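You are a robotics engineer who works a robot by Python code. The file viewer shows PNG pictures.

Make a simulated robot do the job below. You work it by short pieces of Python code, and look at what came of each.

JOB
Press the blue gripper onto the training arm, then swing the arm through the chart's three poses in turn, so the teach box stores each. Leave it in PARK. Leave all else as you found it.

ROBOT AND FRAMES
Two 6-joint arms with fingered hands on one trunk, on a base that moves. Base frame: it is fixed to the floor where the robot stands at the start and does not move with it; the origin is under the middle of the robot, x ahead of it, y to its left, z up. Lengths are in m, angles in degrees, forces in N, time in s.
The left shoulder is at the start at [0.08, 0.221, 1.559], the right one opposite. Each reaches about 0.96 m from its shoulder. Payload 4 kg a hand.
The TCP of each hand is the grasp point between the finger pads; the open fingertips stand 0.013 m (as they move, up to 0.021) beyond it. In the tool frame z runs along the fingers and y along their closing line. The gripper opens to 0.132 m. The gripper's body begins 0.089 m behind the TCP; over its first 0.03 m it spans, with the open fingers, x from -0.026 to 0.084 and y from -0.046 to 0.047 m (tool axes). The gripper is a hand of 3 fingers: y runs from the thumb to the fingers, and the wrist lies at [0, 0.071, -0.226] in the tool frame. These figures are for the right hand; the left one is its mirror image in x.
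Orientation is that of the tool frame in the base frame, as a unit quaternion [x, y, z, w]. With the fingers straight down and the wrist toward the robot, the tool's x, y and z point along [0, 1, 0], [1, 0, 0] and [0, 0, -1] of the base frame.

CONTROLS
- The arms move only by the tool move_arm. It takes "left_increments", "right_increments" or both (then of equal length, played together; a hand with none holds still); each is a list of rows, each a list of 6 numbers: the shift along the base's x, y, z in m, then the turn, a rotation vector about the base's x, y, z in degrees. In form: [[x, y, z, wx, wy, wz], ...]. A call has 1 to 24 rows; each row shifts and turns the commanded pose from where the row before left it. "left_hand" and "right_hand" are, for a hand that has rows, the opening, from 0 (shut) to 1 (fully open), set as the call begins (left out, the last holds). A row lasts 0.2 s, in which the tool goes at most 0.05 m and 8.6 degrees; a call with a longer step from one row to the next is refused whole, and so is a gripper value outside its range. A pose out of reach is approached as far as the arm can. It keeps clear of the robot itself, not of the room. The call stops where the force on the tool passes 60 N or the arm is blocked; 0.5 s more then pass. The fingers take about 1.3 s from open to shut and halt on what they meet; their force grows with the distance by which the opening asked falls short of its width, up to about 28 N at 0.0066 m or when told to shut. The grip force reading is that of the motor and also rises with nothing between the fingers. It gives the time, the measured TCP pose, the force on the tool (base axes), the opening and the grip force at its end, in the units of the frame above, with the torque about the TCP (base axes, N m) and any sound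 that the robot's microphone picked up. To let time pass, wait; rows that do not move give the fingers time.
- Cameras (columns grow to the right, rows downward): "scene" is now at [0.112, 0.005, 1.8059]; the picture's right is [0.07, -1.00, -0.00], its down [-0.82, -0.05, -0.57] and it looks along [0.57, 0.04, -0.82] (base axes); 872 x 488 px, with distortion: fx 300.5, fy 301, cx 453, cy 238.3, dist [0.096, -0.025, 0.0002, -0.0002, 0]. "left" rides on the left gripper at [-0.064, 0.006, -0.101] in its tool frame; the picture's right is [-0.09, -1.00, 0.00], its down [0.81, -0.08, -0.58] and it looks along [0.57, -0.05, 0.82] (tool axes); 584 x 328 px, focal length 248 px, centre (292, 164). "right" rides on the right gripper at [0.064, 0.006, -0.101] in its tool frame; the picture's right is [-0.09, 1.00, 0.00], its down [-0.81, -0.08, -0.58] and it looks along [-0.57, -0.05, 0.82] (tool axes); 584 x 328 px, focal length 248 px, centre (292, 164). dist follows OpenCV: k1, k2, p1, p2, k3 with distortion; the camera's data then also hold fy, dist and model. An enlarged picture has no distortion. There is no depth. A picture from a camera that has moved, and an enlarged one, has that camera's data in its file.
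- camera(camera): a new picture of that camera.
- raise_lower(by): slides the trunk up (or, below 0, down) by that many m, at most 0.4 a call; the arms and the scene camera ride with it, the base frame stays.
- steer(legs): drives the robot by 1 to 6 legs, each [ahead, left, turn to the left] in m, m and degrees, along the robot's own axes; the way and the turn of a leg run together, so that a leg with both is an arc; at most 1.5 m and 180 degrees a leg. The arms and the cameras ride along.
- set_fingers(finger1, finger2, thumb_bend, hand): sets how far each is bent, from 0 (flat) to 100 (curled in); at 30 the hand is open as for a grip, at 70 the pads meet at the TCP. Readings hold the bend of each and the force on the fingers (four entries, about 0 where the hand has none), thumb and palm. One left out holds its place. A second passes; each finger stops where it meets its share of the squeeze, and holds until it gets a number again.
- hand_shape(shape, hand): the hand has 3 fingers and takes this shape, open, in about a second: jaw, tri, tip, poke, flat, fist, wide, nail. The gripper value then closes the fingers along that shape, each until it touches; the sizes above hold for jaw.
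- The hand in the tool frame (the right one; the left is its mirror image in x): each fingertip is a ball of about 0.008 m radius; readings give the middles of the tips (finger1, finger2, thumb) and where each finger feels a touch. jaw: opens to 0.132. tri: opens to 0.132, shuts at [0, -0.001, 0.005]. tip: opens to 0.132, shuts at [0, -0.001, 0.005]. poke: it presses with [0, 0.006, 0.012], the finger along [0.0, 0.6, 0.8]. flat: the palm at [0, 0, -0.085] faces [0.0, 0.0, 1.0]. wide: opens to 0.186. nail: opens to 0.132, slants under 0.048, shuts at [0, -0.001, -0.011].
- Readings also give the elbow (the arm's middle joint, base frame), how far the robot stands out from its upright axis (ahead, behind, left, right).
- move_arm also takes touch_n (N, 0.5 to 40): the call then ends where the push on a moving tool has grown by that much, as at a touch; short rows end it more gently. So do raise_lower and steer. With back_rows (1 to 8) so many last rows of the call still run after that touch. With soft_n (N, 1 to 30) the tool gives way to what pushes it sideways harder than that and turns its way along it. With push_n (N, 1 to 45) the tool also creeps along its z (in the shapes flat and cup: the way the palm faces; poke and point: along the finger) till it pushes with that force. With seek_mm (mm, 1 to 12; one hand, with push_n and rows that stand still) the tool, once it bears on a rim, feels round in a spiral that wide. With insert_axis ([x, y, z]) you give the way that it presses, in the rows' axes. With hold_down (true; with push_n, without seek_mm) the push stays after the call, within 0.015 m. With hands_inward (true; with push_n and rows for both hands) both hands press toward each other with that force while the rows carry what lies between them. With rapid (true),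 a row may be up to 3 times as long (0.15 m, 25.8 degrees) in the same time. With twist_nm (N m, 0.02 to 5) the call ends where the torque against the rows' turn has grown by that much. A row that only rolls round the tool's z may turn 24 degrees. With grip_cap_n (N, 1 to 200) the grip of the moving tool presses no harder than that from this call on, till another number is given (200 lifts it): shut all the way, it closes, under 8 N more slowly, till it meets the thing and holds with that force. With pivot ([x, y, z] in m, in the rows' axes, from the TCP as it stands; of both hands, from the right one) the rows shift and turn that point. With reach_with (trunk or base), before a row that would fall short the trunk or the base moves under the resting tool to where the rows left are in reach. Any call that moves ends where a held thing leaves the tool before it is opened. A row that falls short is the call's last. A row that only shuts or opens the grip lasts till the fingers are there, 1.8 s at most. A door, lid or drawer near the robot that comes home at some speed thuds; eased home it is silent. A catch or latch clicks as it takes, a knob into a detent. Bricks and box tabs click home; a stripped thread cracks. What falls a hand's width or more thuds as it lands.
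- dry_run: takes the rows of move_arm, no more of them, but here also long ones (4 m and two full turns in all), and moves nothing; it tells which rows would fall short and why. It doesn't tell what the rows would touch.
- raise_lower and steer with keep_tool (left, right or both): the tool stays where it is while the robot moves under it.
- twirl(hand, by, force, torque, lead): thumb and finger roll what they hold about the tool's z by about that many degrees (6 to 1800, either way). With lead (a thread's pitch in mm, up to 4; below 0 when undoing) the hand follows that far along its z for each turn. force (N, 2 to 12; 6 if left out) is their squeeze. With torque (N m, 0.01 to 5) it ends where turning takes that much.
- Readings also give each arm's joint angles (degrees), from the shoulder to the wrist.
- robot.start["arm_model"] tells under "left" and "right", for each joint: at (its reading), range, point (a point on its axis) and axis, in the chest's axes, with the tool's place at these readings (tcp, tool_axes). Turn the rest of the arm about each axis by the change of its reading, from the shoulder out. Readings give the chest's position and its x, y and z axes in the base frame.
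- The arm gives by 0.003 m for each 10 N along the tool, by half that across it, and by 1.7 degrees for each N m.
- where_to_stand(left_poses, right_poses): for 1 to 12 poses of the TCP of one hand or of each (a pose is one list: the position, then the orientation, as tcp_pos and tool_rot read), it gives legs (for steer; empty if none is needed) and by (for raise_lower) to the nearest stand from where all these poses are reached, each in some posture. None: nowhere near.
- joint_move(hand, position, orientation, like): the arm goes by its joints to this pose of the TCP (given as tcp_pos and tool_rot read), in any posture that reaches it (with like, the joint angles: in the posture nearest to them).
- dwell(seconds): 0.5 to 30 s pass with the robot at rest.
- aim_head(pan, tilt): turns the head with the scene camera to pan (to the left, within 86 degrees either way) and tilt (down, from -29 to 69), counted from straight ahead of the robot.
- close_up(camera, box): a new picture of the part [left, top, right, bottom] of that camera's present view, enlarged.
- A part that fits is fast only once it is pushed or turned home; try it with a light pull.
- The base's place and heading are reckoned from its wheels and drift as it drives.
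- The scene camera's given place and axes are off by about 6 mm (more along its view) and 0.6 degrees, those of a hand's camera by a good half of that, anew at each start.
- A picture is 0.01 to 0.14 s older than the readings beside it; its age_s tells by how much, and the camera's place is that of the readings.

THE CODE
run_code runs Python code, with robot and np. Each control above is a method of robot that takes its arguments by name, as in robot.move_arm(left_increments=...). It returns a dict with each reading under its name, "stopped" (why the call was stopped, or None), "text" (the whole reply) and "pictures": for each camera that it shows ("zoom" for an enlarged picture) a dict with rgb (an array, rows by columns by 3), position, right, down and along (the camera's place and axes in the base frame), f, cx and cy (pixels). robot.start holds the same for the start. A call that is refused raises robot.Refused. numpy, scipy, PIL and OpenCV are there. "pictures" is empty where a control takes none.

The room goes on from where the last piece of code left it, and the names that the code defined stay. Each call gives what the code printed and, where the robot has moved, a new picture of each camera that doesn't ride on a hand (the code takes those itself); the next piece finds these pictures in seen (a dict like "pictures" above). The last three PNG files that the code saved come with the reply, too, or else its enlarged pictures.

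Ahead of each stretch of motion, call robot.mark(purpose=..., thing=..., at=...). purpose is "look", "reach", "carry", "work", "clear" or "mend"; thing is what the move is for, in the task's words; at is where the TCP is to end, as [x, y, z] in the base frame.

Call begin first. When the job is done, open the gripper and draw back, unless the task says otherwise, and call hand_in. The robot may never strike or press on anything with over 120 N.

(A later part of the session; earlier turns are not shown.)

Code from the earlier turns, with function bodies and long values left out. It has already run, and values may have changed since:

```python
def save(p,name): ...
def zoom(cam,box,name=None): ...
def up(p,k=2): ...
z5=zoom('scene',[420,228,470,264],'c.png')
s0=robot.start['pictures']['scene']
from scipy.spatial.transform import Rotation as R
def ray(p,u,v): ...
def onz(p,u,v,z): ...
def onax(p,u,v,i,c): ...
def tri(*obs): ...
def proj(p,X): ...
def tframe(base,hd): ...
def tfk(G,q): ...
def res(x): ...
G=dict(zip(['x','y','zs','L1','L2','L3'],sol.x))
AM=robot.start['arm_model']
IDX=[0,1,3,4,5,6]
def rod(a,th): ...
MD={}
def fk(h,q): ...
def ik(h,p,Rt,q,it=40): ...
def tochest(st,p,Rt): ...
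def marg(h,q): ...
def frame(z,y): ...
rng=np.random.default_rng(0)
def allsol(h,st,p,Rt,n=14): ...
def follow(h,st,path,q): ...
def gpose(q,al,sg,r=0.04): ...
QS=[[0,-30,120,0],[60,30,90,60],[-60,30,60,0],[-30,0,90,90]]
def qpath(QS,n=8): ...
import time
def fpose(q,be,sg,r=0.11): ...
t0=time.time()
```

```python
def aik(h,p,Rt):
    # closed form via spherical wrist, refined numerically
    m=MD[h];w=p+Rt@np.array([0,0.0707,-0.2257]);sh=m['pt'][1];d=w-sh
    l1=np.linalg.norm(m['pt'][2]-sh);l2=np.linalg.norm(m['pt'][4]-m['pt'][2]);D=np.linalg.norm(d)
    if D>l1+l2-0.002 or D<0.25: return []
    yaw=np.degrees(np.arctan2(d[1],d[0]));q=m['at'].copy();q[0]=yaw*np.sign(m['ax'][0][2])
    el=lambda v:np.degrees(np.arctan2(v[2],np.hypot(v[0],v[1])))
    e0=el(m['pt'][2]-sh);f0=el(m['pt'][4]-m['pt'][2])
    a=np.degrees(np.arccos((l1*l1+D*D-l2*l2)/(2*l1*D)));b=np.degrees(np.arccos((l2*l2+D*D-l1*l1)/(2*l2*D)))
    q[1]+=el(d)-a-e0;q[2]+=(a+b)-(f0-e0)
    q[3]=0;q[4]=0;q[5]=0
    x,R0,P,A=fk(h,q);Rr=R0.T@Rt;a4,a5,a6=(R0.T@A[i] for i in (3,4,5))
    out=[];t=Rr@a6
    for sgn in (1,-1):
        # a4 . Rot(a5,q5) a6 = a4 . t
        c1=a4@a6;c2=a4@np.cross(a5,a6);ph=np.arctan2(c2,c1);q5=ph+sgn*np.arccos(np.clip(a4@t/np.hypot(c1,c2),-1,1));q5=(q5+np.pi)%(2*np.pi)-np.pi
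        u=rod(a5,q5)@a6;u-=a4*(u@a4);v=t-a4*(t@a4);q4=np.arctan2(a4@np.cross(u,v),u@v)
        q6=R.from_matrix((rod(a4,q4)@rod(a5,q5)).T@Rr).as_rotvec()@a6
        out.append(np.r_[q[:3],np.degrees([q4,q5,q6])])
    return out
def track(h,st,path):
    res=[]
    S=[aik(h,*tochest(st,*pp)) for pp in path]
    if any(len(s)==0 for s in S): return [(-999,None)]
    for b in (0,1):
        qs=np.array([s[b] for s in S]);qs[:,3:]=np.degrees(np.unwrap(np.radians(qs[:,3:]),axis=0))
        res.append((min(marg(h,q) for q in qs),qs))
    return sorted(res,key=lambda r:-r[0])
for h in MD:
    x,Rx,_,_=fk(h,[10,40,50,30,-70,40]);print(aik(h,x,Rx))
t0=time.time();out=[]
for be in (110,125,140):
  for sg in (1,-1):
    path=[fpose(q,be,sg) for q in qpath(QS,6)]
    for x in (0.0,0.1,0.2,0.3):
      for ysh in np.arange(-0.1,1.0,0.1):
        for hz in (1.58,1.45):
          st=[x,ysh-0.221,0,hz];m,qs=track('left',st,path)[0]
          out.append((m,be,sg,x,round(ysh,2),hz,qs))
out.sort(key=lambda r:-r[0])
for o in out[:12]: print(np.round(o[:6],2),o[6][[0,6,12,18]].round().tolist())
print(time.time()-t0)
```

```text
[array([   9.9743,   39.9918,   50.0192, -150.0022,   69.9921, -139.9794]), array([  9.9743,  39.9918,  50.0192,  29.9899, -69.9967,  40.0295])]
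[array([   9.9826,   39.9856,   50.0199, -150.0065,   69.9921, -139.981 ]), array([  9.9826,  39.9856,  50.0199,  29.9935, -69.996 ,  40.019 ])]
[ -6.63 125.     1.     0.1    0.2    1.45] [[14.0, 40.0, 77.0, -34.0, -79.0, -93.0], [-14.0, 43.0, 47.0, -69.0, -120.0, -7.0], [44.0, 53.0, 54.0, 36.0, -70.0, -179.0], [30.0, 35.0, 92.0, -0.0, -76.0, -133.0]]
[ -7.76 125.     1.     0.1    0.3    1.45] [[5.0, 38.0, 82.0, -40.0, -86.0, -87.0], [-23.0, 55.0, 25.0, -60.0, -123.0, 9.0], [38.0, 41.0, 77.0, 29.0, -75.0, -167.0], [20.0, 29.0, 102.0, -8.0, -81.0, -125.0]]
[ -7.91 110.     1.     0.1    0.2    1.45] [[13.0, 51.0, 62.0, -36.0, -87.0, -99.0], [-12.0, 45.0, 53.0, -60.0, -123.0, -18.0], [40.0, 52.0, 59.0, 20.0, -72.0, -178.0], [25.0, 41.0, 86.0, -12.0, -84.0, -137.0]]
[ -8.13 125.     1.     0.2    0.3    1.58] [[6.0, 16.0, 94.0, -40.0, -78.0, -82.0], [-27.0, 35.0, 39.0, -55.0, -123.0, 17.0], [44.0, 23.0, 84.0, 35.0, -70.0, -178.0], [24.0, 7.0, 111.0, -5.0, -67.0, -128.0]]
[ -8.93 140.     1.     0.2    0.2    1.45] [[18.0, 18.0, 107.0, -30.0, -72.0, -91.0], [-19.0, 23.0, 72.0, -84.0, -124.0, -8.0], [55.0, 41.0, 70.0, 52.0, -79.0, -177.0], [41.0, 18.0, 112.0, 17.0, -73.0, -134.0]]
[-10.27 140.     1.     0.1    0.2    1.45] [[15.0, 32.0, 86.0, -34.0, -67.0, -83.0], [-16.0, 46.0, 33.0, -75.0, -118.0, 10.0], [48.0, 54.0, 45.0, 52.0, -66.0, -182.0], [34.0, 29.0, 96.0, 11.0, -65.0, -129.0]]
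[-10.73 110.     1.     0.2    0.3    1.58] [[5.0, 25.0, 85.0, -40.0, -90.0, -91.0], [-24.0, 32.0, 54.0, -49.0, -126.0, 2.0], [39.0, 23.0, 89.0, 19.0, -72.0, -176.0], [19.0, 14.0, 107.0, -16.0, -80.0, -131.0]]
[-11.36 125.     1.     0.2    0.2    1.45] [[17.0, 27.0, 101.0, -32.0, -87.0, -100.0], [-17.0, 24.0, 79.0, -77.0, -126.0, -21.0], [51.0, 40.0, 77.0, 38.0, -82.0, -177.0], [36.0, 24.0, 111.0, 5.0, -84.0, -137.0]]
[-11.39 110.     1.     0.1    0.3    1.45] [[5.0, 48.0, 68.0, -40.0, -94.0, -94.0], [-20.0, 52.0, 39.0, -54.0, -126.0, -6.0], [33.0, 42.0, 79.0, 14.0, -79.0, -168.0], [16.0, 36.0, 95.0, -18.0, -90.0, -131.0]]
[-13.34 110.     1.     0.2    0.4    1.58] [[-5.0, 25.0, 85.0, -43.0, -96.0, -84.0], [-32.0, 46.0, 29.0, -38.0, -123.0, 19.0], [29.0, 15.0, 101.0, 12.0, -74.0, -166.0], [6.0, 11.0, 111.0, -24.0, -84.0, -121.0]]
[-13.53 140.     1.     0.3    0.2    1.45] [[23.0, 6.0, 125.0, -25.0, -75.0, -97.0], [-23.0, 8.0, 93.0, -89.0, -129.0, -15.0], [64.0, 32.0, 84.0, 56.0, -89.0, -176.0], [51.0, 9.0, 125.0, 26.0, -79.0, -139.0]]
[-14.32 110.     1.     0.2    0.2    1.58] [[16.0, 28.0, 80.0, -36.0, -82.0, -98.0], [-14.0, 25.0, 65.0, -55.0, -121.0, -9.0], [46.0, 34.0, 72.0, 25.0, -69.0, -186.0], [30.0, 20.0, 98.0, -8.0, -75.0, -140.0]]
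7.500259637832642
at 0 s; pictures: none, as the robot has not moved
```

```python
out=[]
for al in (80,90,100):
  for sg in (1,-1):
    path=[gpose(q,al,sg,0.068) for q in qpath(QS,6)]
    for x in (0.0,0.1,0.2,0.3):
      for ysh in np.arange(-0.1,1.0,0.1):
        for hz in (1.58,1.45):
          st=[x,ysh-0.221,0,hz];m,qs=track('left',st,path)[0]
          out.append((m,al,sg,x,round(ysh,2),hz,qs))
out.sort(key=lambda r:-r[0])
for o in out[:6]: print(np.round(o[:6],2),o[6][[0,6,12,18]].round().tolist())
hv=lambda a:np.array([np.cos(np.radians(a)),np.sin(np.radians(a)),0])
print('pick')
for x in (0,0.1,0.15,0.2):
  for h in MD:
    for yh in (4,184):
      for tl in (-25,0,25):
        z=np.array([0,0,-1.])*np.cos(np.radians(tl))+hv(94)*np.sin(np.radians(tl))
        s=aik(h,*tochest([x,0,0,1.558],[0.70,0.078,0.92],frame(z,hv(yh))))
        if s: 
            b=max(s,key=lambda q:marg(h,q));print(x,h,yh,tl,round(marg(h,b)),b.round())
print('insert+turn')
for x in (0.1,0.15,0.2):
  for yb in (0,0.1):
   for sg in (1,-1):
    path=[gpose([0,-30,120,w],180,sg,0.068) for w in (-90,-60,-30,0,30)]
    m,qs=track('left',[x,yb,0,1.558],path)[0];print(x,yb,sg,round(m),None if qs is None else qs.round().tolist())
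```

```text
[-17.49  80.     1.     0.2    0.3    1.45] [[5.0, 35.0, 94.0, -52.0, -125.0, -128.0], [-32.0, 39.0, 30.0, -61.0, -129.0, 28.0], [38.0, 32.0, 100.0, -5.0, -91.0, -189.0], [42.0, -6.0, 112.0, 52.0, -36.0, -147.0]]
[-20.87  90.     1.     0.2    0.2    1.45] [[17.0, 33.0, 99.0, -43.0, -114.0, -127.0], [-23.0, 30.0, 39.0, -75.0, -125.0, 25.0], [49.0, 42.0, 81.0, 10.0, -85.0, -193.0], [53.0, 4.0, 93.0, 80.0, -40.0, -168.0]]
[-22.49 100.     1.     0.3    0.2    1.45] [[22.0, 17.0, 126.0, -39.0, -114.0, -130.0], [-28.0, 13.0, 58.0, -83.0, -133.0, 25.0], [61.0, 36.0, 92.0, 24.0, -94.0, -194.0], [66.0, -4.0, 96.0, 98.0, -51.0, -177.0]]
[-23.32  80.     1.     0.2    0.2    1.45] [[16.0, 37.0, 90.0, -48.0, -117.0, -132.0], [-23.0, 26.0, 53.0, -73.0, -124.0, 13.0], [46.0, 41.0, 83.0, -0.0, -83.0, -195.0], [53.0, 5.0, 99.0, 62.0, -44.0, -157.0]]
[-25.22  90.     1.     0.3    0.3    1.45] [[7.0, 19.0, 123.0, -53.0, -126.0, -131.0], [-39.0, 21.0, 53.0, -70.0, -140.0, 25.0], [51.0, 25.0, 114.0, 11.0, -100.0, -191.0], [57.0, -17.0, 115.0, 82.0, -44.0, -169.0]]
[-25.38 100.     1.     0.3    0.3    1.45] [[7.0, 14.0, 130.0, -48.0, -121.0, -124.0], [-38.0, 26.0, 38.0, -70.0, -140.0, 38.0], [55.0, 26.0, 111.0, 21.0, -100.0, -187.0], [57.0, -17.0, 108.0, 100.0, -43.0, -180.0]]
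pick
0 left 184 -25 9 [  -5.   33.   39. -155.   30.    1.]
0 left 184 0 24 [ -15.   38.   34.  -21.  -36. -148.]
0.1 left 184 -25 3 [  -7.   12.   72.   18.  -40. -169.]
0.1 left 184 0 21 [ -18.   16.   70.  -18.  -49. -151.]
0.1 left 184 25 33 [ -28.   25.   52.  -46.  -59. -139.]
0.1 right 184 0 33 [ -33.   28.   50.  -26.  -46. -139.]
0.1 right 184 25 15 [ -23.   21.   58.   10.  -34. -157.]
0.15 left 4 -25 3 [  -5.   30.   44.   27. -112.    1.]
0.15 left 4 0 2 [ -14.   34.   41.   13. -113.   19.]
0.15 left 184 -25 5 [  -8.    4.   82.   16.  -42. -167.]
0.15 left 184 0 23 [ -20.    8.   80.  -19.  -53. -149.]
0.15 left 184 25 31 [ -31.   17.   65.  -45.  -64. -141.]
0.15 right 184 -25 33 [-44.  35.  35. 130.  60.  53.]
0.15 right 184 0 34 [ -36.   20.   64.  -26.  -51. -138.]
0.15 right 184 25 20 [ -26.   13.   70.    6.  -38. -152.]
0.2 left 4 -25 -3 [  -5.   19.   61.   28. -118.    5.]
0.2 left 4 0 -5 [ -16.   23.   60. -166.  120. -158.]
0.2 left 4 25 -2 [ -25.   34.   37.    2. -117.   38.]
0.2 left 184 -25 7 [  -9.   -4.   91.   15.  -43. -165.]
0.2 left 184 0 25 [ -23.    1.   89.  -21.  -55. -147.]
0.2 left 184 25 32 [ -34.    9.   75.  -44.  -68. -140.]
0.2 right 4 0 9 [ -31.   41.   29.   18. -106.   27.]
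0.2 right 4 25 8 [ -23.   31.   42.   32. -107.    9.]
0.2 right 184 -25 42 [ -48.   26.   51.  -47.  -67. -130.]
0.2 right 184 0 37 [ -40.   13.   74.  -27.  -56. -135.]
0.2 right 184 25 25 [ -29.    5.   80.    2.  -40. -147.]
insert+turn
0.1 0 1 16 [[11.0, 56.0, 47.0, -40.0, -96.0, -104.0], [13.0, 29.0, 91.0, -35.0, -85.0, -96.0], [16.0, 8.0, 103.0, -38.0, -54.0, -72.0], [17.0, 1.0, 86.0, -95.0, -28.0, 5.0], [16.0, 23.0, 29.0, -148.0, -68.0, 83.0]]
0.1 0 -1 -999 None
0.1 0.1 1 12 [[3.0, 53.0, 53.0, -41.0, -103.0, -100.0], [2.0, 27.0, 94.0, -41.0, -92.0, -90.0], [2.0, 6.0, 105.0, -49.0, -63.0, -61.0], [2.0, -2.0, 89.0, -92.0, -43.0, 3.0], [2.0, 18.0, 37.0, -136.0, -73.0, 72.0]]
0.1 0.1 -1 8 [[15.0, 56.0, 47.0, 41.0, -107.0, 91.0], [18.0, 29.0, 91.0, 46.0, -98.0, 81.0], [21.0, 8.0, 102.0, 57.0, -74.0, 52.0], [23.0, 2.0, 86.0, 91.0, -59.0, -3.0], [21.0, 24.0, 26.0, 126.0, -84.0, -68.0]]
0.15 0 1 12 [[12.0, 46.0, 67.0, -41.0, -103.0, -111.0], [15.0, 22.0, 102.0, -34.0, -88.0, -100.0], [18.0, 1.0, 111.0, -36.0, -54.0, -75.0], [19.0, -6.0, 94.0, -94.0, -25.0, 5.0], [18.0, 10.0, 48.0, -148.0, -62.0, 81.0]]
0.15 0 -1 -1 [[24.0, 53.0, 54.0, 42.0, -116.0, 86.0], [30.0, 28.0, 92.0, 51.0, -106.0, 74.0], [36.0, 9.0, 101.0, 64.0, -86.0, 45.0], [39.0, 3.0, 84.0, 91.0, -75.0, -3.0], [36.0, 26.0, 23.0, 116.0, -95.0, -63.0]]
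0.15 0.1 1 5 [[3.0, 44.0, 71.0, -43.0, -110.0, -106.0], [3.0, 20.0, 105.0, -41.0, -95.0, -92.0], [2.0, -2.0, 114.0, -48.0, -64.0, -62.0], [2.0, -9.0, 97.0, -92.0, -42.0, 3.0], [2.0, 7.0, 52.0, -135.0, -69.0, 69.0]]
0.15 0.1 -1 0 [[16.0, 46.0, 67.0, 44.0, -115.0, 97.0], [20.0, 22.0, 101.0, 47.0, -102.0, 83.0], [24.0, 2.0, 110.0, 58.0, -77.0, 52.0], [26.0, -5.0, 93.0, 91.0, -62.0, -2.0], [24.0, 11.0, 46.0, 123.0, -82.0, -60.0]]
0.2 0 1 8 [[13.0, 38.0, 82.0, -42.0, -107.0, -116.0], [16.0, 16.0, 112.0, -33.0, -90.0, -103.0], [20.0, -6.0, 119.0, -33.0, -53.0, -77.0], [22.0, -13.0, 101.0, -97.0, -22.0, 7.0], [20.0, 1.0, 59.0, -149.0, -58.0, 82.0]]
0.2 0 -1 -8 [[26.0, 44.0, 70.0, 45.0, -123.0, 90.0], [33.0, 22.0, 102.0, 53.0, -110.0, 76.0], [40.0, 3.0, 108.0, 65.0, -90.0, 44.0], [44.0, -3.0, 90.0, 90.0, -80.0, -2.0], [40.0, 14.0, 43.0, 114.0, -95.0, -55.0]]
0.2 0.1 1 1 [[3.0, 36.0, 85.0, -45.0, -114.0, -111.0], [3.0, 13.0, 115.0, -41.0, -97.0, -95.0], [2.0, -9.0, 122.0, -48.0, -63.0, -63.0], [2.0, -17.0, 103.0, -93.0, -42.0, 5.0], [2.0, -2.0, 63.0, -134.0, -68.0, 68.0]]
0.2 0.1 -1 -6 [[17.0, 38.0, 81.0, 47.0, -121.0, 101.0], [22.0, 16.0, 111.0, 49.0, -105.0, 84.0], [27.0, -5.0, 118.0, 60.0, -80.0, 50.0], [30.0, -12.0, 99.0, 91.0, -66.0, -3.0], [27.0, 3.0, 58.0, 121.0, -83.0, -56.0]]
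at 0 s; pictures: none, as the robot has not moved
```

```python
def vpose(q,ob,r=0.085):
    k=tfk(G,q);n=np.cross(k['s'],k['v']);z=np.cos(np.radians(ob))*k['s']-np.sin(np.radians(ob))*k['v']
    return k['E']+r*k['v'],frame(z,-n)
P1=[gpose(q,180,1,0.068) for q in qpath([[0,-30,120,-90],[0,-30,90,60]],8)]
P2=[vpose(q,25) for q in qpath([[0,-30,90,60],[60,30,90,60],[10,30,60,60]],4)]
for x in (0.08,0.12,0.16):
  for yb in (0.15,0.22,0.3):
    st=[x,yb,0,1.558];o=[]
    for P in (P1,P2)+tuple([gpose(q,al,1,0.068) for q in qpath([[0,30,60,60],[-25,30,60,0],[-60,30,60,0],[-30,0,90,90]],4)] for al in (100,115)):
        m,qs=track('left',st,P)[0];o.append(round(m))
    print(x,yb,o)
st=[0.12,0.22,0,1.558]
for P in (P1,P2,[gpose(q,110,1,0.068) for q in qpath([[0,30,60,60],[-25,30,60,0],[-60,30,60,0],[-30,0,90,90]],4)]):
    print(track('left',st,P)[0][1].round())
last=robot.start
def cur(h,r=None):
    r=r or last;return np.array(r[h+'_tcp_pos']),R.from_quat(r[h+'_tool_rot']).as_matrix()
def rows_from(poses):
    return [list(map(float,np.r_[b[0]-a[0],np.degrees(R.from_matrix(b[1]@a[1].T).as_rotvec())])) for a,b in zip(poses[:-1],poses[1:])]
Rz=lambda a:rod([0,0,1.],np.radians(a));Ry=lambda a:rod([0,1.,0],np.radians(a));Rx=lambda a:rod([1.,0,0],np.radians(a))
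p0,R0=cur('left');DOWN=np.array([0,0,-1.])
N=23;T=np.linspace(0,1,N+1);sm=lambda t:t*t*(3-2*t)
pg=np.array([0.698,0.078,1.03])
PL=[(p0+(pg-p0)*np.array([sm(t),sm(t),0])+[0,0,(pg[2]-p0[2])*sm(min(1,t*1.6))+0.012*np.sin(np.pi*t)],Rz(-176*t)@R0) for t in T]
p1,R1=cur('right');pe=np.array([0.38,-0.36,0.96])
PR=[(p1+(pe-p1)*sm(t),Rz(-20*sm(t))@Ry(-32*sm(min(1,1.15*t)))@R1) for t in T]
st0=[0.0058,0,0,1.558]
for h,P in (('left',PL),('right',PR)):
    for m,qs in track(h,st0,P): print(h,round(m),qs[::4].round().tolist())
print(robot.dry_run(left_increments=rows_from(PL),right_increments=rows_from(PR))['text'])
```

```text
0.08 0.15 [13, -999, -74, -77]
0.08 0.22 [10, -999, -95, -87]
0.08 0.3 [7, -999, -120, -100]
0.12 0.15 [6, -999, -68, -74]
0.12 0.22 [3, -999, -91, -86]
0.12 0.3 [1, 22, -121, -101]
0.16 0.15 [1, -999, -62, -70]
0.16 0.22 [-2, 15, -87, -84]
0.16 0.3 [-5, 17, -120, -102]
[[  -8.   50.   59.  -43. -112.  -94.]
 [  -9.   38.   82.  -45. -110.  -91.]
 [ -11.   27.   98.  -48. -102.  -84.]
 [ -13.   17.  107.  -51.  -92.  -73.]
 [ -15.    7.  110.  -57.  -79.  -57.]
 [ -16.    1.  107.  -69.  -68.  -35.]
 [ -17.   -1.   98.  -86.  -61.   -8.]
 [ -16.    2.   84. -105.  -63.   21.]
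 [ -14.   10.   62. -121.  -73.   48.]]
Traceback (most recent call last):
  File "code12", line 14, in <module>
    print(track('left',st,P)[0][1].round())
          ^^^^^^^^^^^^^^^^^^^^^^^^^^^^^^
AttributeError: 'NoneType' object has no attribute 'round'
at 0 s; pictures: none, as the robot has not moved
```

```python
def P3f(al,b0,sg=1,sh=30): return [gpose(q,al,sg,0.068) for q in qpath([[b0,sh,60,60],[min(b0,-25),30,60,0],[-60,30,60,0],[-30,0,90,90]],4)]
for m,qs in track('left',[0.12,0.22,0,1.558],P3f(110,0)): print(m,qs.round())
out=[]
for al in (75,90,105,120):
 for b0 in (20,0,-20):
  for sg in (1,-1):
   P=P3f(al,b0,sg,15)
   for x in (-0.05,0.05,0.15):
    for yb in (0.1,0.2,0.3,0.4,0.5):
     for hz in (1.558,1.4):
      m,qs=track('left',[x,yb,0,hz],P)[0];out.append((m,al,b0,sg,x,yb,hz,qs))
out.sort(key=lambda r:-r[0])
for o in out[:14]: print(np.round(o[:7],2),o[7][[0,4,8,12]].round().tolist())
```

```text
-88.1834735808211 [[ -31.  -21.  103.  -84.  -74.   -1.]
 [ -18.  -27.  119.  -67.  -62.  -29.]
 [  -4.  -26.  128.  -44.  -59.  -68.]
 [   7.  -17.  132.  -28.  -72. -100.]
 [  11.   -5.  129.  -24.  -87. -121.]
 [  20.   -0.  124.  -13.  -82. -135.]
 [  26.    6.  116.   -2.  -79. -148.]
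 [  31.   14.  107.    7.  -77. -159.]
 [  33.   22.   95.   15.  -75. -170.]
 [  37.   11.  100.   31.  -64. -161.]
 [  37.    0.   98.   51.  -44. -161.]
 [  28.   -5.   88.  102.  -22. -196.]
 [  14.    2.   64.  183.  -39. -260.]]
-199.5053548695251 [[-31. -21. 103.  96.  74. 179.]
 [-18. -27. 119. 113.  62. 151.]
 [ -4. -26. 128. 136.  59. 112.]
 [  7. -17. 132. 152.  72.  80.]
 [ 11.  -5. 129. 156.  87.  59.]
 [ 20.  -0. 124. 167.  82.  45.]
 [ 26.   6. 116. 178.  79.  32.]
 [ 31.  14. 107. 187.  77.  21.]
 [ 33.  22.  95. 195.  75.  10.]
 [ 37.  11. 100. 211.  64.  19.]
 [ 37.   0.  98. 231.  44.  19.]
 [ 28.  -5.  88. 282.  22. -16.]
 [ 14.   2.  64. 364.  39. -80.]]
[16.52 90.    0.    1.   -0.05  0.3   1.56] [[-22.0, 21.0, 88.0, -55.0, -90.0, -56.0], [-5.0, 30.0, 83.0, -39.0, -98.0, -117.0], [11.0, 47.0, 53.0, -16.0, -64.0, -155.0], [1.0, 23.0, 49.0, -142.0, -22.0, 54.0]]
[ 16.52  90.   -20.     1.    -0.05   0.3    1.56] [[-6.0, 15.0, 98.0, -36.0, -67.0, -82.0], [-5.0, 30.0, 83.0, -39.0, -98.0, -117.0], [11.0, 47.0, 53.0, -16.0, -64.0, -155.0], [1.0, 23.0, 49.0, -142.0, -22.0, 54.0]]
[ 13.16 105.     0.     1.     0.05   0.4    1.56] [[-41.0, 10.0, 95.0, -68.0, -96.0, -35.0], [-18.0, 10.0, 112.0, -40.0, -102.0, -103.0], [8.0, 23.0, 94.0, -6.0, -75.0, -149.0], [-13.0, 12.0, 55.0, -138.0, -44.0, 61.0]]
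[ 13.16 105.   -20.     1.     0.05   0.4    1.56] [[-24.0, -3.0, 111.0, -53.0, -65.0, -55.0], [-18.0, 10.0, 112.0, -40.0, -102.0, -103.0], [8.0, 23.0, 94.0, -6.0, -75.0, -149.0], [-13.0, 12.0, 55.0, -138.0, -44.0, 61.0]]
[ 12.33 120.     0.     1.    -0.05   0.4    1.4 ] [[-36.0, 24.0, 94.0, -76.0, -88.0, -39.0], [-14.0, 28.0, 112.0, -37.0, -103.0, -107.0], [12.0, 43.0, 84.0, 6.0, -79.0, -145.0], [-11.0, 27.0, 50.0, -140.0, -45.0, 68.0]]
[ 12.33 120.   -20.     1.    -0.05   0.4    1.4 ] [[-19.0, 12.0, 111.0, -51.0, -61.0, -59.0], [-14.0, 28.0, 112.0, -37.0, -103.0, -107.0], [12.0, 43.0, 84.0, 6.0, -79.0, -145.0], [-11.0, 27.0, 50.0, -140.0, -45.0, 68.0]]
[ 12.21 120.   -20.     1.     0.15   0.5    1.56] [[-49.0, -11.0, 110.0, -76.0, -77.0, -22.0], [-41.0, -5.0, 126.0, -49.0, -103.0, -79.0], [3.0, 2.0, 118.0, -0.0, -72.0, -138.0], [-33.0, 13.0, 41.0, -132.0, -75.0, 69.0]]
[12.01 90.    0.    1.   -0.05  0.4   1.56] [[-32.0, 29.0, 76.0, -57.0, -95.0, -48.0], [-15.0, 33.0, 79.0, -41.0, -103.0, -109.0], [2.0, 45.0, 58.0, -21.0, -69.0, -146.0], [-11.0, 25.0, 46.0, -125.0, -31.0, 39.0]]
[ 12.01  90.   -20.     1.    -0.05   0.4    1.56] [[-18.0, 18.0, 93.0, -44.0, -73.0, -72.0], [-15.0, 33.0, 79.0, -41.0, -103.0, -109.0], [2.0, 45.0, 58.0, -21.0, -69.0, -146.0], [-11.0, 25.0, 46.0, -125.0, -31.0, 39.0]]
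[ 11.59  75.   -20.     1.    -0.05   0.3    1.56] [[-7.0, 23.0, 92.0, -36.0, -81.0, -93.0], [-7.0, 39.0, 66.0, -44.0, -103.0, -121.0], [7.0, 54.0, 39.0, -32.0, -64.0, -151.0], [0.0, 20.0, 64.0, -68.0, -15.0, -29.0]]
[10.   75.    0.    1.   -0.05  0.3   1.56] [[-20.0, 29.0, 81.0, -49.0, -99.0, -68.0], [-7.0, 39.0, 66.0, -44.0, -103.0, -121.0], [7.0, 54.0, 39.0, -32.0, -64.0, -151.0], [0.0, 20.0, 64.0, -68.0, -15.0, -29.0]]
[  9.9  120.     0.     1.    -0.05   0.5    1.4 ] [[-44.0, 34.0, 78.0, -79.0, -93.0, -31.0], [-25.0, 32.0, 105.0, -44.0, -105.0, -99.0], [2.0, 41.0, 87.0, -1.0, -80.0, -137.0], [-21.0, 35.0, 37.0, -135.0, -56.0, 63.0]]
[  9.9  120.   -20.     1.    -0.05   0.5    1.4 ] [[-30.0, 18.0, 102.0, -60.0, -68.0, -50.0], [-25.0, 32.0, 105.0, -44.0, -105.0, -99.0], [2.0, 41.0, 87.0, -1.0, -80.0, -137.0], [-21.0, 35.0, 37.0, -135.0, -56.0, 63.0]]
[ 9.6  90.    0.    1.    0.05  0.3   1.56] [[-28.0, 8.0, 107.0, -57.0, -97.0, -58.0], [-6.0, 16.0, 106.0, -40.0, -105.0, -122.0], [13.0, 30.0, 84.0, -14.0, -76.0, -160.0], [1.0, 4.0, 75.0, -128.0, -17.0, 39.0]]
at 0 s; pictures: none, as the robot has not moved
```

```python
last=robot.start
def cur(h,r=None):
    r=r or last;return np.array(r[h+'_tcp_pos']),R.from_quat(r[h+'_tool_rot']).as_matrix()
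def rows_from(poses):
    return [list(map(float,np.r_[b[0]-a[0],np.degrees(R.from_matrix(b[1]@a[1].T).as_rotvec())])) for a,b in zip(poses[:-1],poses[1:])]
Rz=lambda a:rod([0,0,1.],np.radians(a));Ry=lambda a:rod([0,1.,0],np.radians(a));Rx=lambda a:rod([1.,0,0],np.radians(a))
p0,R0=cur('left');DOWN=np.array([0,0,-1.])
N=23;T=np.linspace(0,1,N+1);sm=lambda t:t*t*(3-2*t)
pg=np.array([0.698,0.078,1.02])
PL=[(p0+(pg-p0)*np.array([sm(t),sm(t),0])+[0,0,(pg[2]-p0[2])*sm(min(1,t*1.8))+0.015*np.sin(np.pi*t)**2],Rz(-176*t)@R0) for t in T]
p1,R1=cur('right');pe=np.array([0.38,-0.36,0.96])
PR=[(p1+(pe-p1)*sm(t),Ry(-40*sm(min(1,1.25*t)))@R1) for t in T]
st0=[0.0058,0,0,1.558]
for h,P in (('left',PL),('right',PR)):
    for m,qs in track(h,st0,P): print(h,round(m),qs[::3].round().tolist())
print(robot.dry_run(left_increments=rows_from(PL),right_increments=rows_from(PR))['text'])
out=[]
for x in (0.0,0.05,0.1):
 for yb in (0.25,0.3,0.35,0.4):
  st=[x,yb,0,1.57]
  o=[track('left',st,[gpose(q,180,1,0.068) for q in qpath([[0,-30,120,-90],e],8)])[0][0] for e in ([0,-30,90,60],[0,-10,70,60])]
  o+=[track('left',st,[vpose(q,25) for q in qpath([e,[60,30,90,60],[0,15,60,60]],4)])[0][0] for e in ([0,-30,90,60],[0,-10,70,60])]
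  o+=[track('left',st,P3f(al,0,1,15))[0][0] for al in (90,105)]
  print(x,yb,np.round(o))
```

```text
Traceback (most recent call last):
  File "code14", line 15, in <module>
    for m,qs in track(h,st0,P): print(h,round(m),qs[::3].round().tolist())
                                                 ~~^^^^^
TypeError: 'NoneType' object is not subscriptable
at 0 s; pictures: none, as the robot has not moved
```

```python
PL=[(p0+(pg-p0)*np.array([sm(max(0,(t-0.3)/0.7)),sm(t),0])+[0,0,(pg[2]-p0[2])*sm(min(1,t*1.6))+0.008*np.sin(np.pi*t)**2],Rz(-176*t)@R0) for t in T]
for h,P in (('left',PL),('right',PR)):
    for m,qs in track(h,st0,P): print(h,round(m),None if qs is None else qs[::3].round().tolist())
print(robot.dry_run(left_increments=rows_from(PL),right_increments=rows_from(PR))['text'])
out=[]
for x in (0.0,0.05,0.1):
 for yb in (0.25,0.3,0.35,0.4):
  st=[x,yb,0,1.57]
  o=[track('left',st,[gpose(q,180,1,0.068) for q in qpath([[0,-30,120,-90],e],8)])[0][0] for e in ([0,-30,90,60],[0,-10,70,60])]
  o+=[track('left',st,[vpose(q,25) for q in qpath([e,[60,30,90,60],[0,15,60,60]],4)])[0][0] for e in ([0,-30,90,60],[0,-10,70,60])]
  o+=[track('left',st,P3f(al,0,1,15))[0][0] for al in (90,105)]
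  print(x,yb,np.round(o))
```

```text
left -999 None
right -4 [[0.0, 40.0, 33.0, -0.0, -114.0, -0.0], [1.0, 33.0, 47.0, -1.0, -118.0, -1.0], [3.0, 21.0, 67.0, -2.0, -119.0, -3.0], [6.0, 9.0, 86.0, -3.0, -115.0, -7.0], [12.0, -3.0, 99.0, -3.0, -108.0, -12.0], [19.0, -12.0, 108.0, -1.0, -99.0, -20.0], [27.0, -18.0, 112.0, -0.0, -94.0, -27.0], [32.0, -20.0, 114.0, -0.0, -94.0, -32.0]]
right -16 [[0.0, 40.0, 33.0, 180.0, 114.0, 180.0], [1.0, 33.0, 47.0, 179.0, 118.0, 179.0], [3.0, 21.0, 67.0, 178.0, 119.0, 177.0], [6.0, 9.0, 86.0, 177.0, 115.0, 173.0], [12.0, -3.0, 99.0, 177.0, 108.0, 168.0], [19.0, -12.0, 108.0, 179.0, 99.0, 160.0], [27.0, -18.0, 112.0, 180.0, 94.0, 153.0], [32.0, -20.0, 114.0, 180.0, 94.0, 148.0]]
right hand would fall short: row 2, 3, 4, 5, 6, 7, 8, 9, 10, 11, 12, 13, 14, 15, 16, 17, 18, 19, 20, 21, 23 (row 2: joint 5 at its end (1 is at the shoulder); short by 0.005 m and 1.0 degrees; another posture of the arm reaches the last pose; with reach_with the robot looks for a place from which the rows are in reach)
left fingertips at the last pose, as now bent (base frame): [[0.62, 0.085, 1.017], [0.622, 0.061, 1.017], [0.77, 0.084, 1.018]]
right fingertips at the last pose, as now bent (base frame): [[0.438, -0.348, 1.005], [0.438, -0.372, 1.005], [0.324, -0.36, 0.91]]
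0.0 0.25 [-999. -999. -999. -999.  -36.  -98.]
0.0 0.3 [-999. -999. -999. -999.   14. -106.]
0.0 0.35 [-999. -999. -999. -999.   11.   12.]
0.0 0.4 [-999. -999. -999. -999.    9.   18.]
0.05 0.25 [-999. -999. -999. -999.  -39.  -99.]
0.05 0.3 [-999. -999. -999. -999.   11. -109.]
0.05 0.35 [-999. -999. -999. -999.    8.   16.]
0.05 0.4 [-999. -999. -999. -999.    5.   15.]
0.1 0.25 [   6.    6. -999.   14. -120.  -99.]
0.1 0.3 [   5.    4. -999.   16.    9. -111.]
0.1 0.35 [   4.    3. -999.   18.    5.   16.]
0.1 0.4 [-999. -999. -999.   21.    2.   12.]
at 0 s; pictures: scene
```

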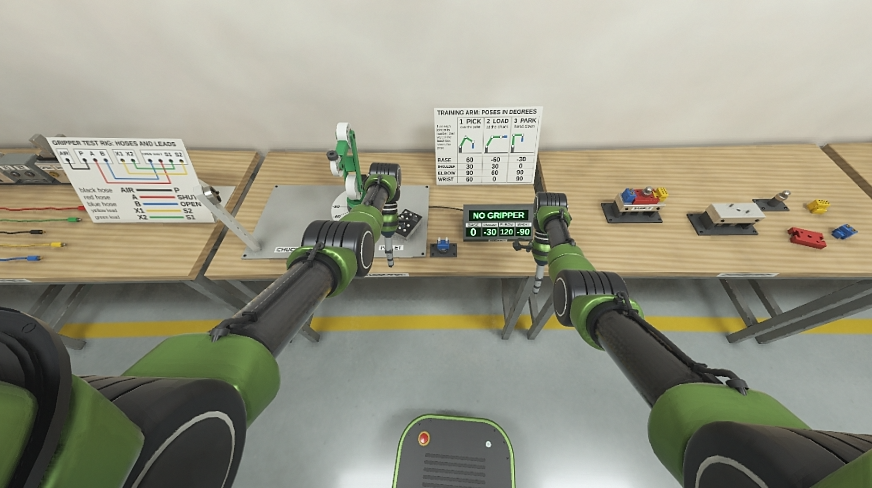

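```python
TAU=10
Rpick=frame(DOWN*np.cos(np.radians(TAU))+hv(274.1)*np.sin(np.radians(TAU)),hv(184.1))
Rtilt=(Rz(-176)@R0).T@Rpick; rv=R.from_matrix(Rtilt).as_rotvec();print(np.degrees(rv))
pg=np.array([0.698,0.078,0.915])-0.095*Rpick[:,2]
PL=[(p0+(pg-p0)*np.array([sm(max(0,(t-0.35)/0.65)),sm(t),0])+[-0.015*np.sin(np.pi*min(1,t*1.5))*min(1,t*5),0,(pg[2]-p0[2])*sm(min(1,t*1.8))+0.015*np.sin(np.pi*t)**2],Rz(-176*t)@R0@R.from_rotvec(rv*sm(t)).as_matrix()) for t in T]
PR=[(p1+(pe-p1)*sm(t),Ry(-42*(1-(1-t)**2.5))@R1) for t in T]
for h,P in (('left',PL),('right',PR)):
    print([round(float(np.linalg.norm(p+Rt@[0,0.0707,-0.2257]-np.array([0.08,0.221 if h=='left' else -0.221,1.5586]))),3) for p,Rt in P[::2]])
    for m,qs in track(h,st0,P)[:1]: print(h,round(m),None if qs is None else qs[::3].round().tolist())
print(robot.dry_run(left_increments=rows_from(PL),right_increments=rows_from(PR))['text'])
for x in (0.05,0.08,0.11):
 for yb in (0.33,0.37):
  st=[x,yb,0,1.558]
  o=[track('left',st,[gpose(q,180+TAU,1,0.068) for q in qpath([[0,-30,120,-90],e],8)])[0][0] for e in ([0,-30,90,60],[0,-10,60,60])]
  o+=[track('left',st,[vpose(q,25) for q in qpath([e,[60,30,90,60],[0,15,60,60]],4)])[0][0] for e in ([0,-30,90,60],[0,-10,60,60])]
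  o+=[track('left',st,P3f(al,0,1,15))[0][0] for al in (90,105)]
  print(x,yb,np.round(o))
```

```text
[-0.0651 10.0809 -0.1876]
[0.721, 0.715, 0.699, 0.68, 0.661, 0.645, 0.635, 0.632, 0.631, 0.631, 0.634, 0.639]
left -999 None
[0.709, 0.672, 0.634, 0.598, 0.565, 0.535, 0.51, 0.49, 0.475, 0.465, 0.458, 0.455]
right -1 [[0.0, 40.0, 33.0, -0.0, -114.0, -0.0], [1.0, 25.0, 62.0, -0.0, -115.0, -1.0], [3.0, 13.0, 80.0, -1.0, -111.0, -3.0], [7.0, 2.0, 93.0, -1.0, -105.0, -7.0], [13.0, -7.0, 102.0, -1.0, -100.0, -13.0], [20.0, -14.0, 108.0, -1.0, -96.0, -20.0], [28.0, -19.0, 112.0, 0.0, -93.0, -28.0], [33.0, -21.0, 114.0, 1.0, -92.0, -33.0]]
left hand would fall short: row 3, 4, 5, 6, 7 (row 3: joint 5 at its end (1 is at the shoulder); short by 0.006 m and 8.0 degrees; another posture of the arm reaches the last pose; with reach_with the robot looks for a place from which the rows are in reach)
right hand would fall short: row 2 (row 2: joint 5 at its end (1 is at the shoulder); short by 0.004 m and 2.0 degrees; another posture of the arm reaches the last pose; with reach_with the robot looks for a place from which the rows are in reach)
left fingertips at the last pose, as now bent (base frame): [[0.619, 0.1, 1.004], [0.621, 0.076, 1.008], [0.768, 0.099, 1.006]]
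right fingertips at the last pose, as now bent (base frame): [[0.437, -0.348, 1.007], [0.437, -0.372, 1.007], [0.325, -0.36, 0.908]]
0.05 0.33 [-999.   12. -999. -999.    8. -117.]
0.05 0.37 [-999. -999. -999. -999.    5.   15.]
0.08 0.33 [-999.    8. -999.   14.    6. -118.]
0.08 0.37 [-999.    7. -999.   16.    3.   14.]
0.11 0.33 [-999.    4. -999.    9.    5. -120.]
0.11 0.37 [-999.    3. -999.   11.    2.   12.]
at 0 s; pictures: scene
```

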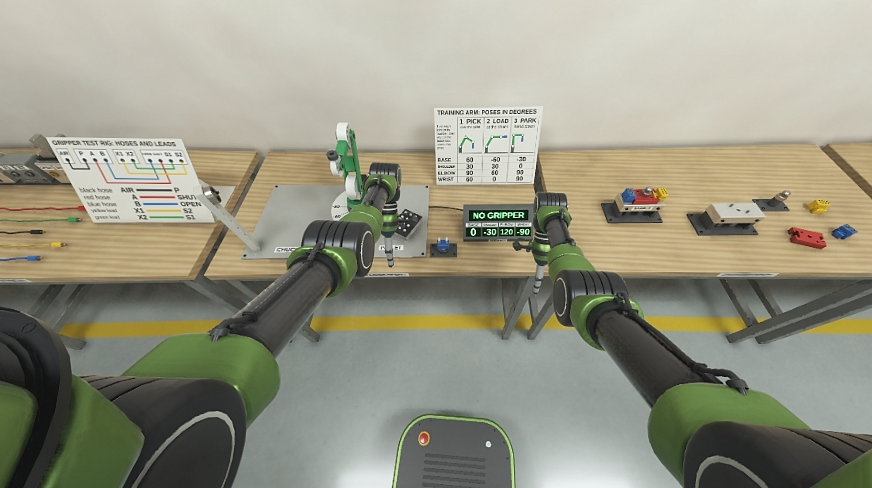

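```python
bump=lambda t:np.sin(np.pi*min(1,t/0.6)**0.8)
PL=[(p0+(pg-p0)*np.array([sm(max(0,(t-0.2)/0.8)),sm(t),0])+[0,0,(pg[2]-p0[2])*sm(min(1,t*1.8))+0.015*np.sin(np.pi*t)**2],Ry(-9*bump(t))@Rz(-176*t)@R0@R.from_rotvec(rv*sm(t)).as_matrix()) for t in T]
PR=[(p1+(pe-p1)*sm(t)**1.2,Ry(-42*(1-(1-t)**3))@R1) for t in T]
rl,rr=rows_from(PL),rows_from(PR)
print(np.linalg.norm(np.array(rl)[:,3:],axis=1).max(),np.linalg.norm(np.array(rr)[:,3:],axis=1).max())
print(robot.dry_run(left_increments=rl,right_increments=rr)['text'])
```

```text
8.36475710462767 5.243527574586993
left hand would fall short: row 1, 2, 3, 4 (row 1: joint 5 at its end (1 is at the shoulder); short by 0.002 m and 5.0 degrees; another posture of the arm reaches the last pose; with reach_with the robot looks for a place from which the rows are in reach)
left fingertips at the last pose, as now bent (base frame): [[0.619, 0.1, 1.004], [0.621, 0.076, 1.008], [0.769, 0.099, 1.006]]
right fingertips at the last pose, as now bent (base frame): [[0.437, -0.347, 1.007], [0.437, -0.371, 1.007], [0.325, -0.359, 0.908]]
at 0 s; pictures: scene
```

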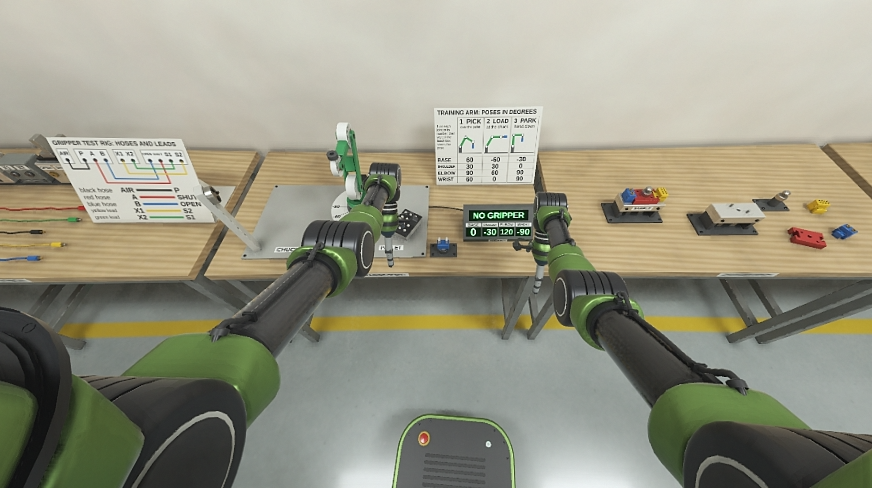

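```python
PL=[(p0+(pg-p0)*np.array([sm(max(0,(t-0.3)/0.7)),sm(t),0])+[0,0,(pg[2]-p0[2])*sm(min(1,t*1.6))+0.012*np.sin(np.pi*t)**2],Rz(-176*t)@R0@R.from_rotvec(rv*sm(max(0,(t-0.45)/0.55))).as_matrix()) for t in T]
rl=rows_from(PL)
d=robot.dry_run(left_increments=rl,right_increments=rr)['text'];print(d)
def show(r,h='left'):
    print('stopped',r['stopped'],'t',r['clock'],'pos',r[h+'_tcp_pos'],'F',r[h+'_ft_force'],'T',r[h+'_ft_torque'],'open',r[h+'_opening'],'grip',r[h+'_finger_force'],'\n q',r[h+'_joint angles'],r[h+'_finger forces'],[ (k,v) for k,v in r.items() if 'sound' in k or 'heard' in k])
if 'short' not in d:
    robot.mark(purpose='reach',thing='blue gripper',at=[0.698,0.078,0.915])
    last=robot.move_arm(left_increments=rl,right_increments=rr,left_hand=0.5)
    print(last['text'])
    hl1=robot.camera(camera='left')['pictures']['left'];up(hl1).save('a.png')
```

```text
every row is in reach
left fingertips at the last pose, as now bent (base frame): [[0.619, 0.1, 1.004], [0.621, 0.076, 1.008], [0.769, 0.099, 1.007]]
right fingertips at the last pose, as now bent (base frame): [[0.437, -0.347, 1.007], [0.437, -0.371, 1.007], [0.325, -0.359, 0.908]]
clock: 6.0
left_tcp_pos: [0.6938, 0.0955, 1.0104]
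left_tool_rot: [0.73, -0.677, 0.066, 0.059]
left_ft_force: [0.3, -0.9, -0.2]
left_ft_torque: [0.01, 0.0, 0.01]
left_opening: 0.0654
left_finger_force: 0.2
left_shape: jaw
left_bend: [50.0, 50.0, 50.0]
left_finger forces: [0.0, 0.0, 0.0, 0.0, 0.0, 0.0]
left_fingertips: [[-0.0119, 0.0413, 0.0044], [0.0119, 0.0399, 0.0054], [0.0001, -0.0422, 0.0036]]
left_joint angles: [-9.6, 26.3, 0.0, 69.0, -1.6, -54.0, -162.0]
left_elbow: [0.277, 0.1883, 1.2378]
right_tcp_pos: [0.3812, -0.3605, 0.9594]
right_tool_rot: [0.665, 0.666, 0.238, 0.239]
right_ft_force: [-0.1, -0.2, 0.6]
right_ft_torque: [-0.02, -0.03, -0.02]
right_opening: 0.132
right_finger_force: 0.0
right_shape: jaw
right_bend: [30.0, 30.0, 30.0]
right_finger forces: [0.0, 0.0, 0.1, 0.0, 0.0, 0.0]
right_fingertips: [[0.0119, 0.0747, 0.0049], [-0.0128, 0.0731, 0.0047], [0.0004, -0.0748, 0.0036]]
right_joint angles: [33.4, -19.9, 0.0, 113.9, -0.4, -94.3, -33.5]
right_elbow: [0.0041, -0.171, 1.1935]
left joints allow a turn about the tool's z of: [0.0, -100.0]
right joints allow a turn about the tool's z of: [160.0, -40.0]
trunk travel left (down, up): [-0.811, 0.029]
robot x, y, heading: [-0.0025, 0.0034, 0.0]
stands out: [0.767, 0.29, 0.303, 0.414]
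chest position: [0.0027, -0.0002, 1.5584]
chest axes: [[1.0, 0.0, -0.0019], [0.0, 1.0, 0.0003], [0.0019, -0.0003, 1.0]]
head pan, tilt: [3.8, 55.2]
at 6 s; pictures: scene, a.png
```

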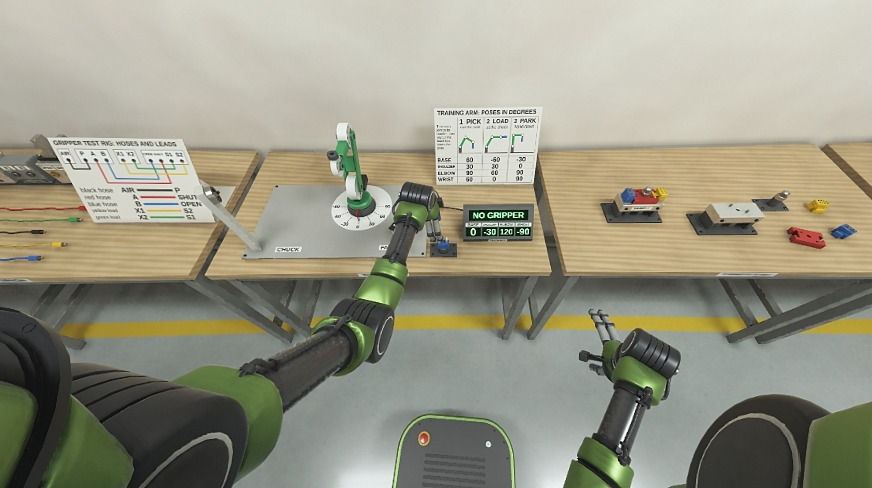

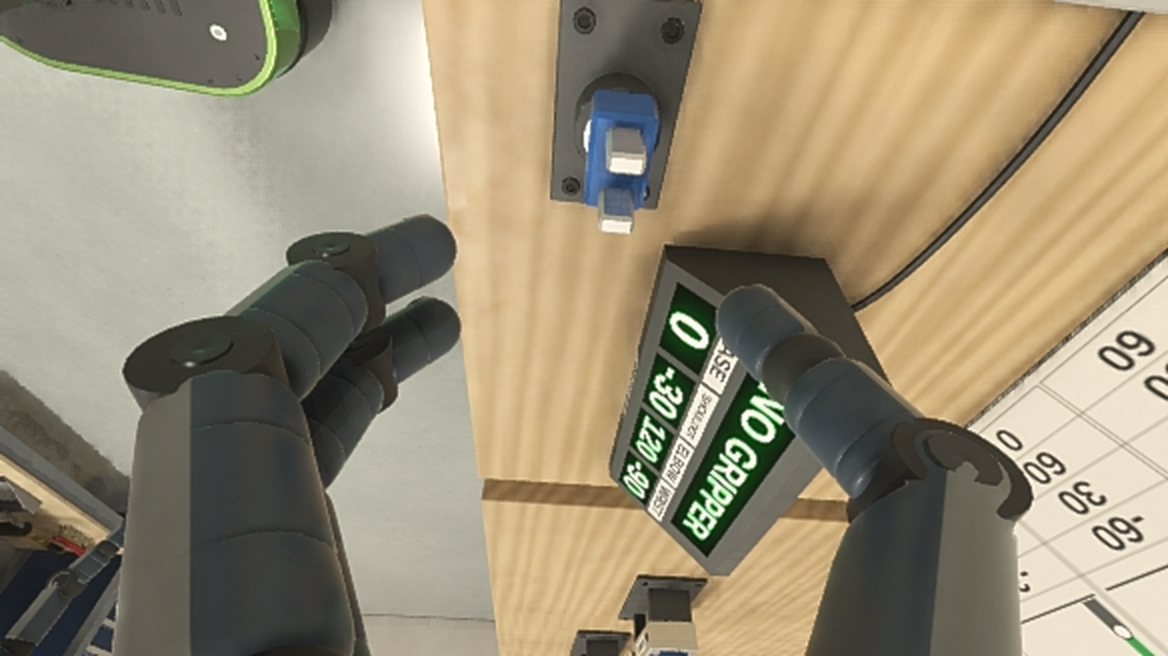

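```python
h1=zoom('left',[240,0,380,125],'a.png')
s1=zoom('scene',[420,228,470,264],'b.png')
s2=zoom('scene',[320,175,400,240],'c.png')
print({k:v for k,v in h1.items() if k!='rgb'},{k:v for k,v in s1.items() if k!='rgb'})
```

```text
{'position': array([0.6812, 0.1754, 1.0982]), 'right': array([ 0.9862,  0.165 , -0.0143]), 'down': array([ 0.1263, -0.6932,  0.7097]), 'along': array([ 0.1071, -0.7016, -0.7044]), 'f': 651.5, 'cx': 244.8, 'cy': 430.3, 'age_s': 0.107} {'position': array([0.1086, 0.0043, 1.8061]), 'right': array([ 0.0654, -0.9979, -0.0004]), 'down': array([-0.8203, -0.0535, -0.5695]), 'along': array([ 0.5682,  0.0376, -0.822 ]), 'f': 4071.9, 'cx': 544.1, 'cy': 139.6, 'age_s': 0.097}
at 6 s; pictures: a.png, b.png, c.png
```

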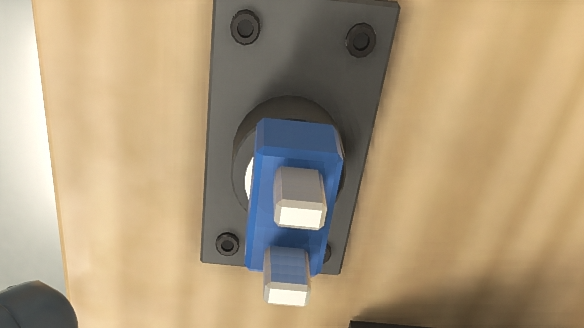

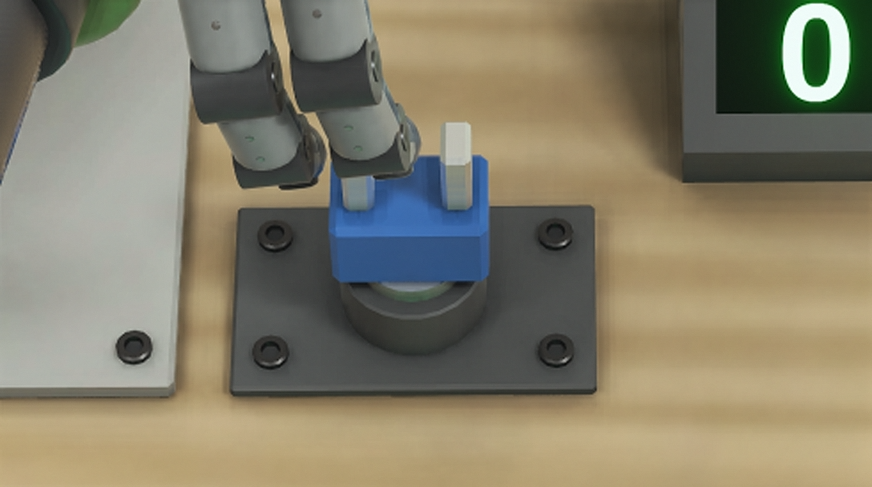

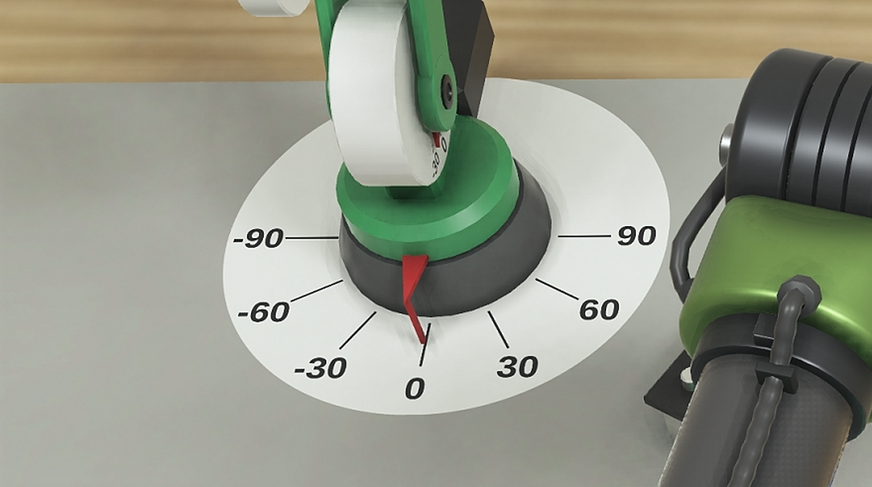

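```python
pts=[('screw FL',z5,(271,353),(245,26)),('screw BL',z5,(275,236),(360,39)),('screw FR',z5,(557,352),(227,243)),
('plate FR',z5,(597,391),(201,261)),('plate BR',z5,(595,208),(340,273)),('plate BL',z5,(238,210),(399,3)),
('jawL top',z5,(357,138),(301,216)),('jawR top',z5,(457,137),(287,296)),
('body top FL',z5,(333,233),(255,151)),('body top BL',z5,(333,160),(342,157)),('body top FR',z5,(488,233),(247,268)),('body bot FL',z5,(335,283),(258,120))]
for n,p,a,b in pts: print(n,*tri((p,*a),(h1,*b)))
for zz in (0.875,0.88):
  for n,u,v in [('-90',286,238),('90',611,236),('-60',291,301),('60',577,299),('-30',340,348),('30',508,347),('0',420,366)]:
    print(n,onz(s2,u,v,zz))
```

```text
screw FL [0.6877 0.1182 0.8596] [0.0008, 0.0008]
screw BL [0.7249 0.1209 0.8605] [0.0009, 0.0009]
screw FR [0.6935 0.0405 0.8581] [0.0011, 0.0011]
plate FR [0.6839 0.0288 0.855 ] [0.0008, 0.0008]
plate BR [0.7435 0.0329 0.8545] [0.0012, 0.0012]
plate BL [0.7343 0.1323 0.8585] [0.0008, 0.0008]
jawL top [0.7086 0.0939 0.9337] [0.0013, 0.0013]
jawR top [0.7105 0.068  0.9333] [0.0016, 0.0016]
body top FL [0.6945 0.0997 0.9101] [0.0009, 0.0009]
body top BL [0.7197 0.1018 0.9077] [0.0004, 0.0004]
body top FR [0.6993 0.0593 0.9063] [0.0012, 0.0012]
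body bot FL [0.6951 0.0999 0.8854] [0.0004, 0.0004]
-90 [0.8771 0.5092 0.875 ]
90 [0.8899 0.3351 0.875 ]
-60 [0.8345 0.4945 0.875 ]
60 [0.8456 0.3445 0.875 ]
-30 [0.8053 0.4605 0.875 ]
30 [0.8117 0.3737 0.875 ]
0 [0.7965 0.4163 0.875 ]
-90 [0.873  0.5065 0.88  ]
90 [0.8857 0.3333 0.88  ]
-60 [0.8306 0.4919 0.88  ]
60 [0.8417 0.3427 0.88  ]
-30 [0.8016 0.4581 0.88  ]
30 [0.8079 0.3717 0.88  ]
0 [0.7928 0.4141 0.88  ]
at 6 s; pictures: none, as the robot has not moved
```

```python
def interp(a,b,n,ease=True):
    rv=R.from_matrix(b[1]@a[1].T).as_rotvec();ts=np.linspace(0,1,n+1)
    if ease: ts=0.5*ts+0.5*sm(ts)
    return [(a[0]+(b[0]-a[0])*t,R.from_rotvec(rv*t).as_matrix()@a[1]) for t in ts]
def go(p,Rt,n,h='left',**kw):
    global last
    last=robot.move_arm(**{h+'_increments':rows_from(interp(cur(h),(np.array(p,float),Rt),n))},**kw);show(last,h);return last
tg=np.array([0.7095,0.0808,0.9015])
go(tg-0.048*Rpick[:,2],Rpick,4)
hl2=robot.camera(camera='left')['pictures']['left'];up(hl2).save('a.png')
h2=zoom('left',[225,10,385,180],'b.png')
```

```text
stopped None t 7.3 pos [0.7074, 0.0893, 0.9504] F [0.4, 0.2, 0.0] T [-0.03, -0.02, 0.02] open 0.0654 grip 0.1 
 q [-9.9, 31.6, 0.0, 50.2, -2.2, -41.2, -161.0] [0.0, 0.0, 0.0, 0.0, 0.0, 0.0] []
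at 7 s; pictures: scene, a.png, b.png
```

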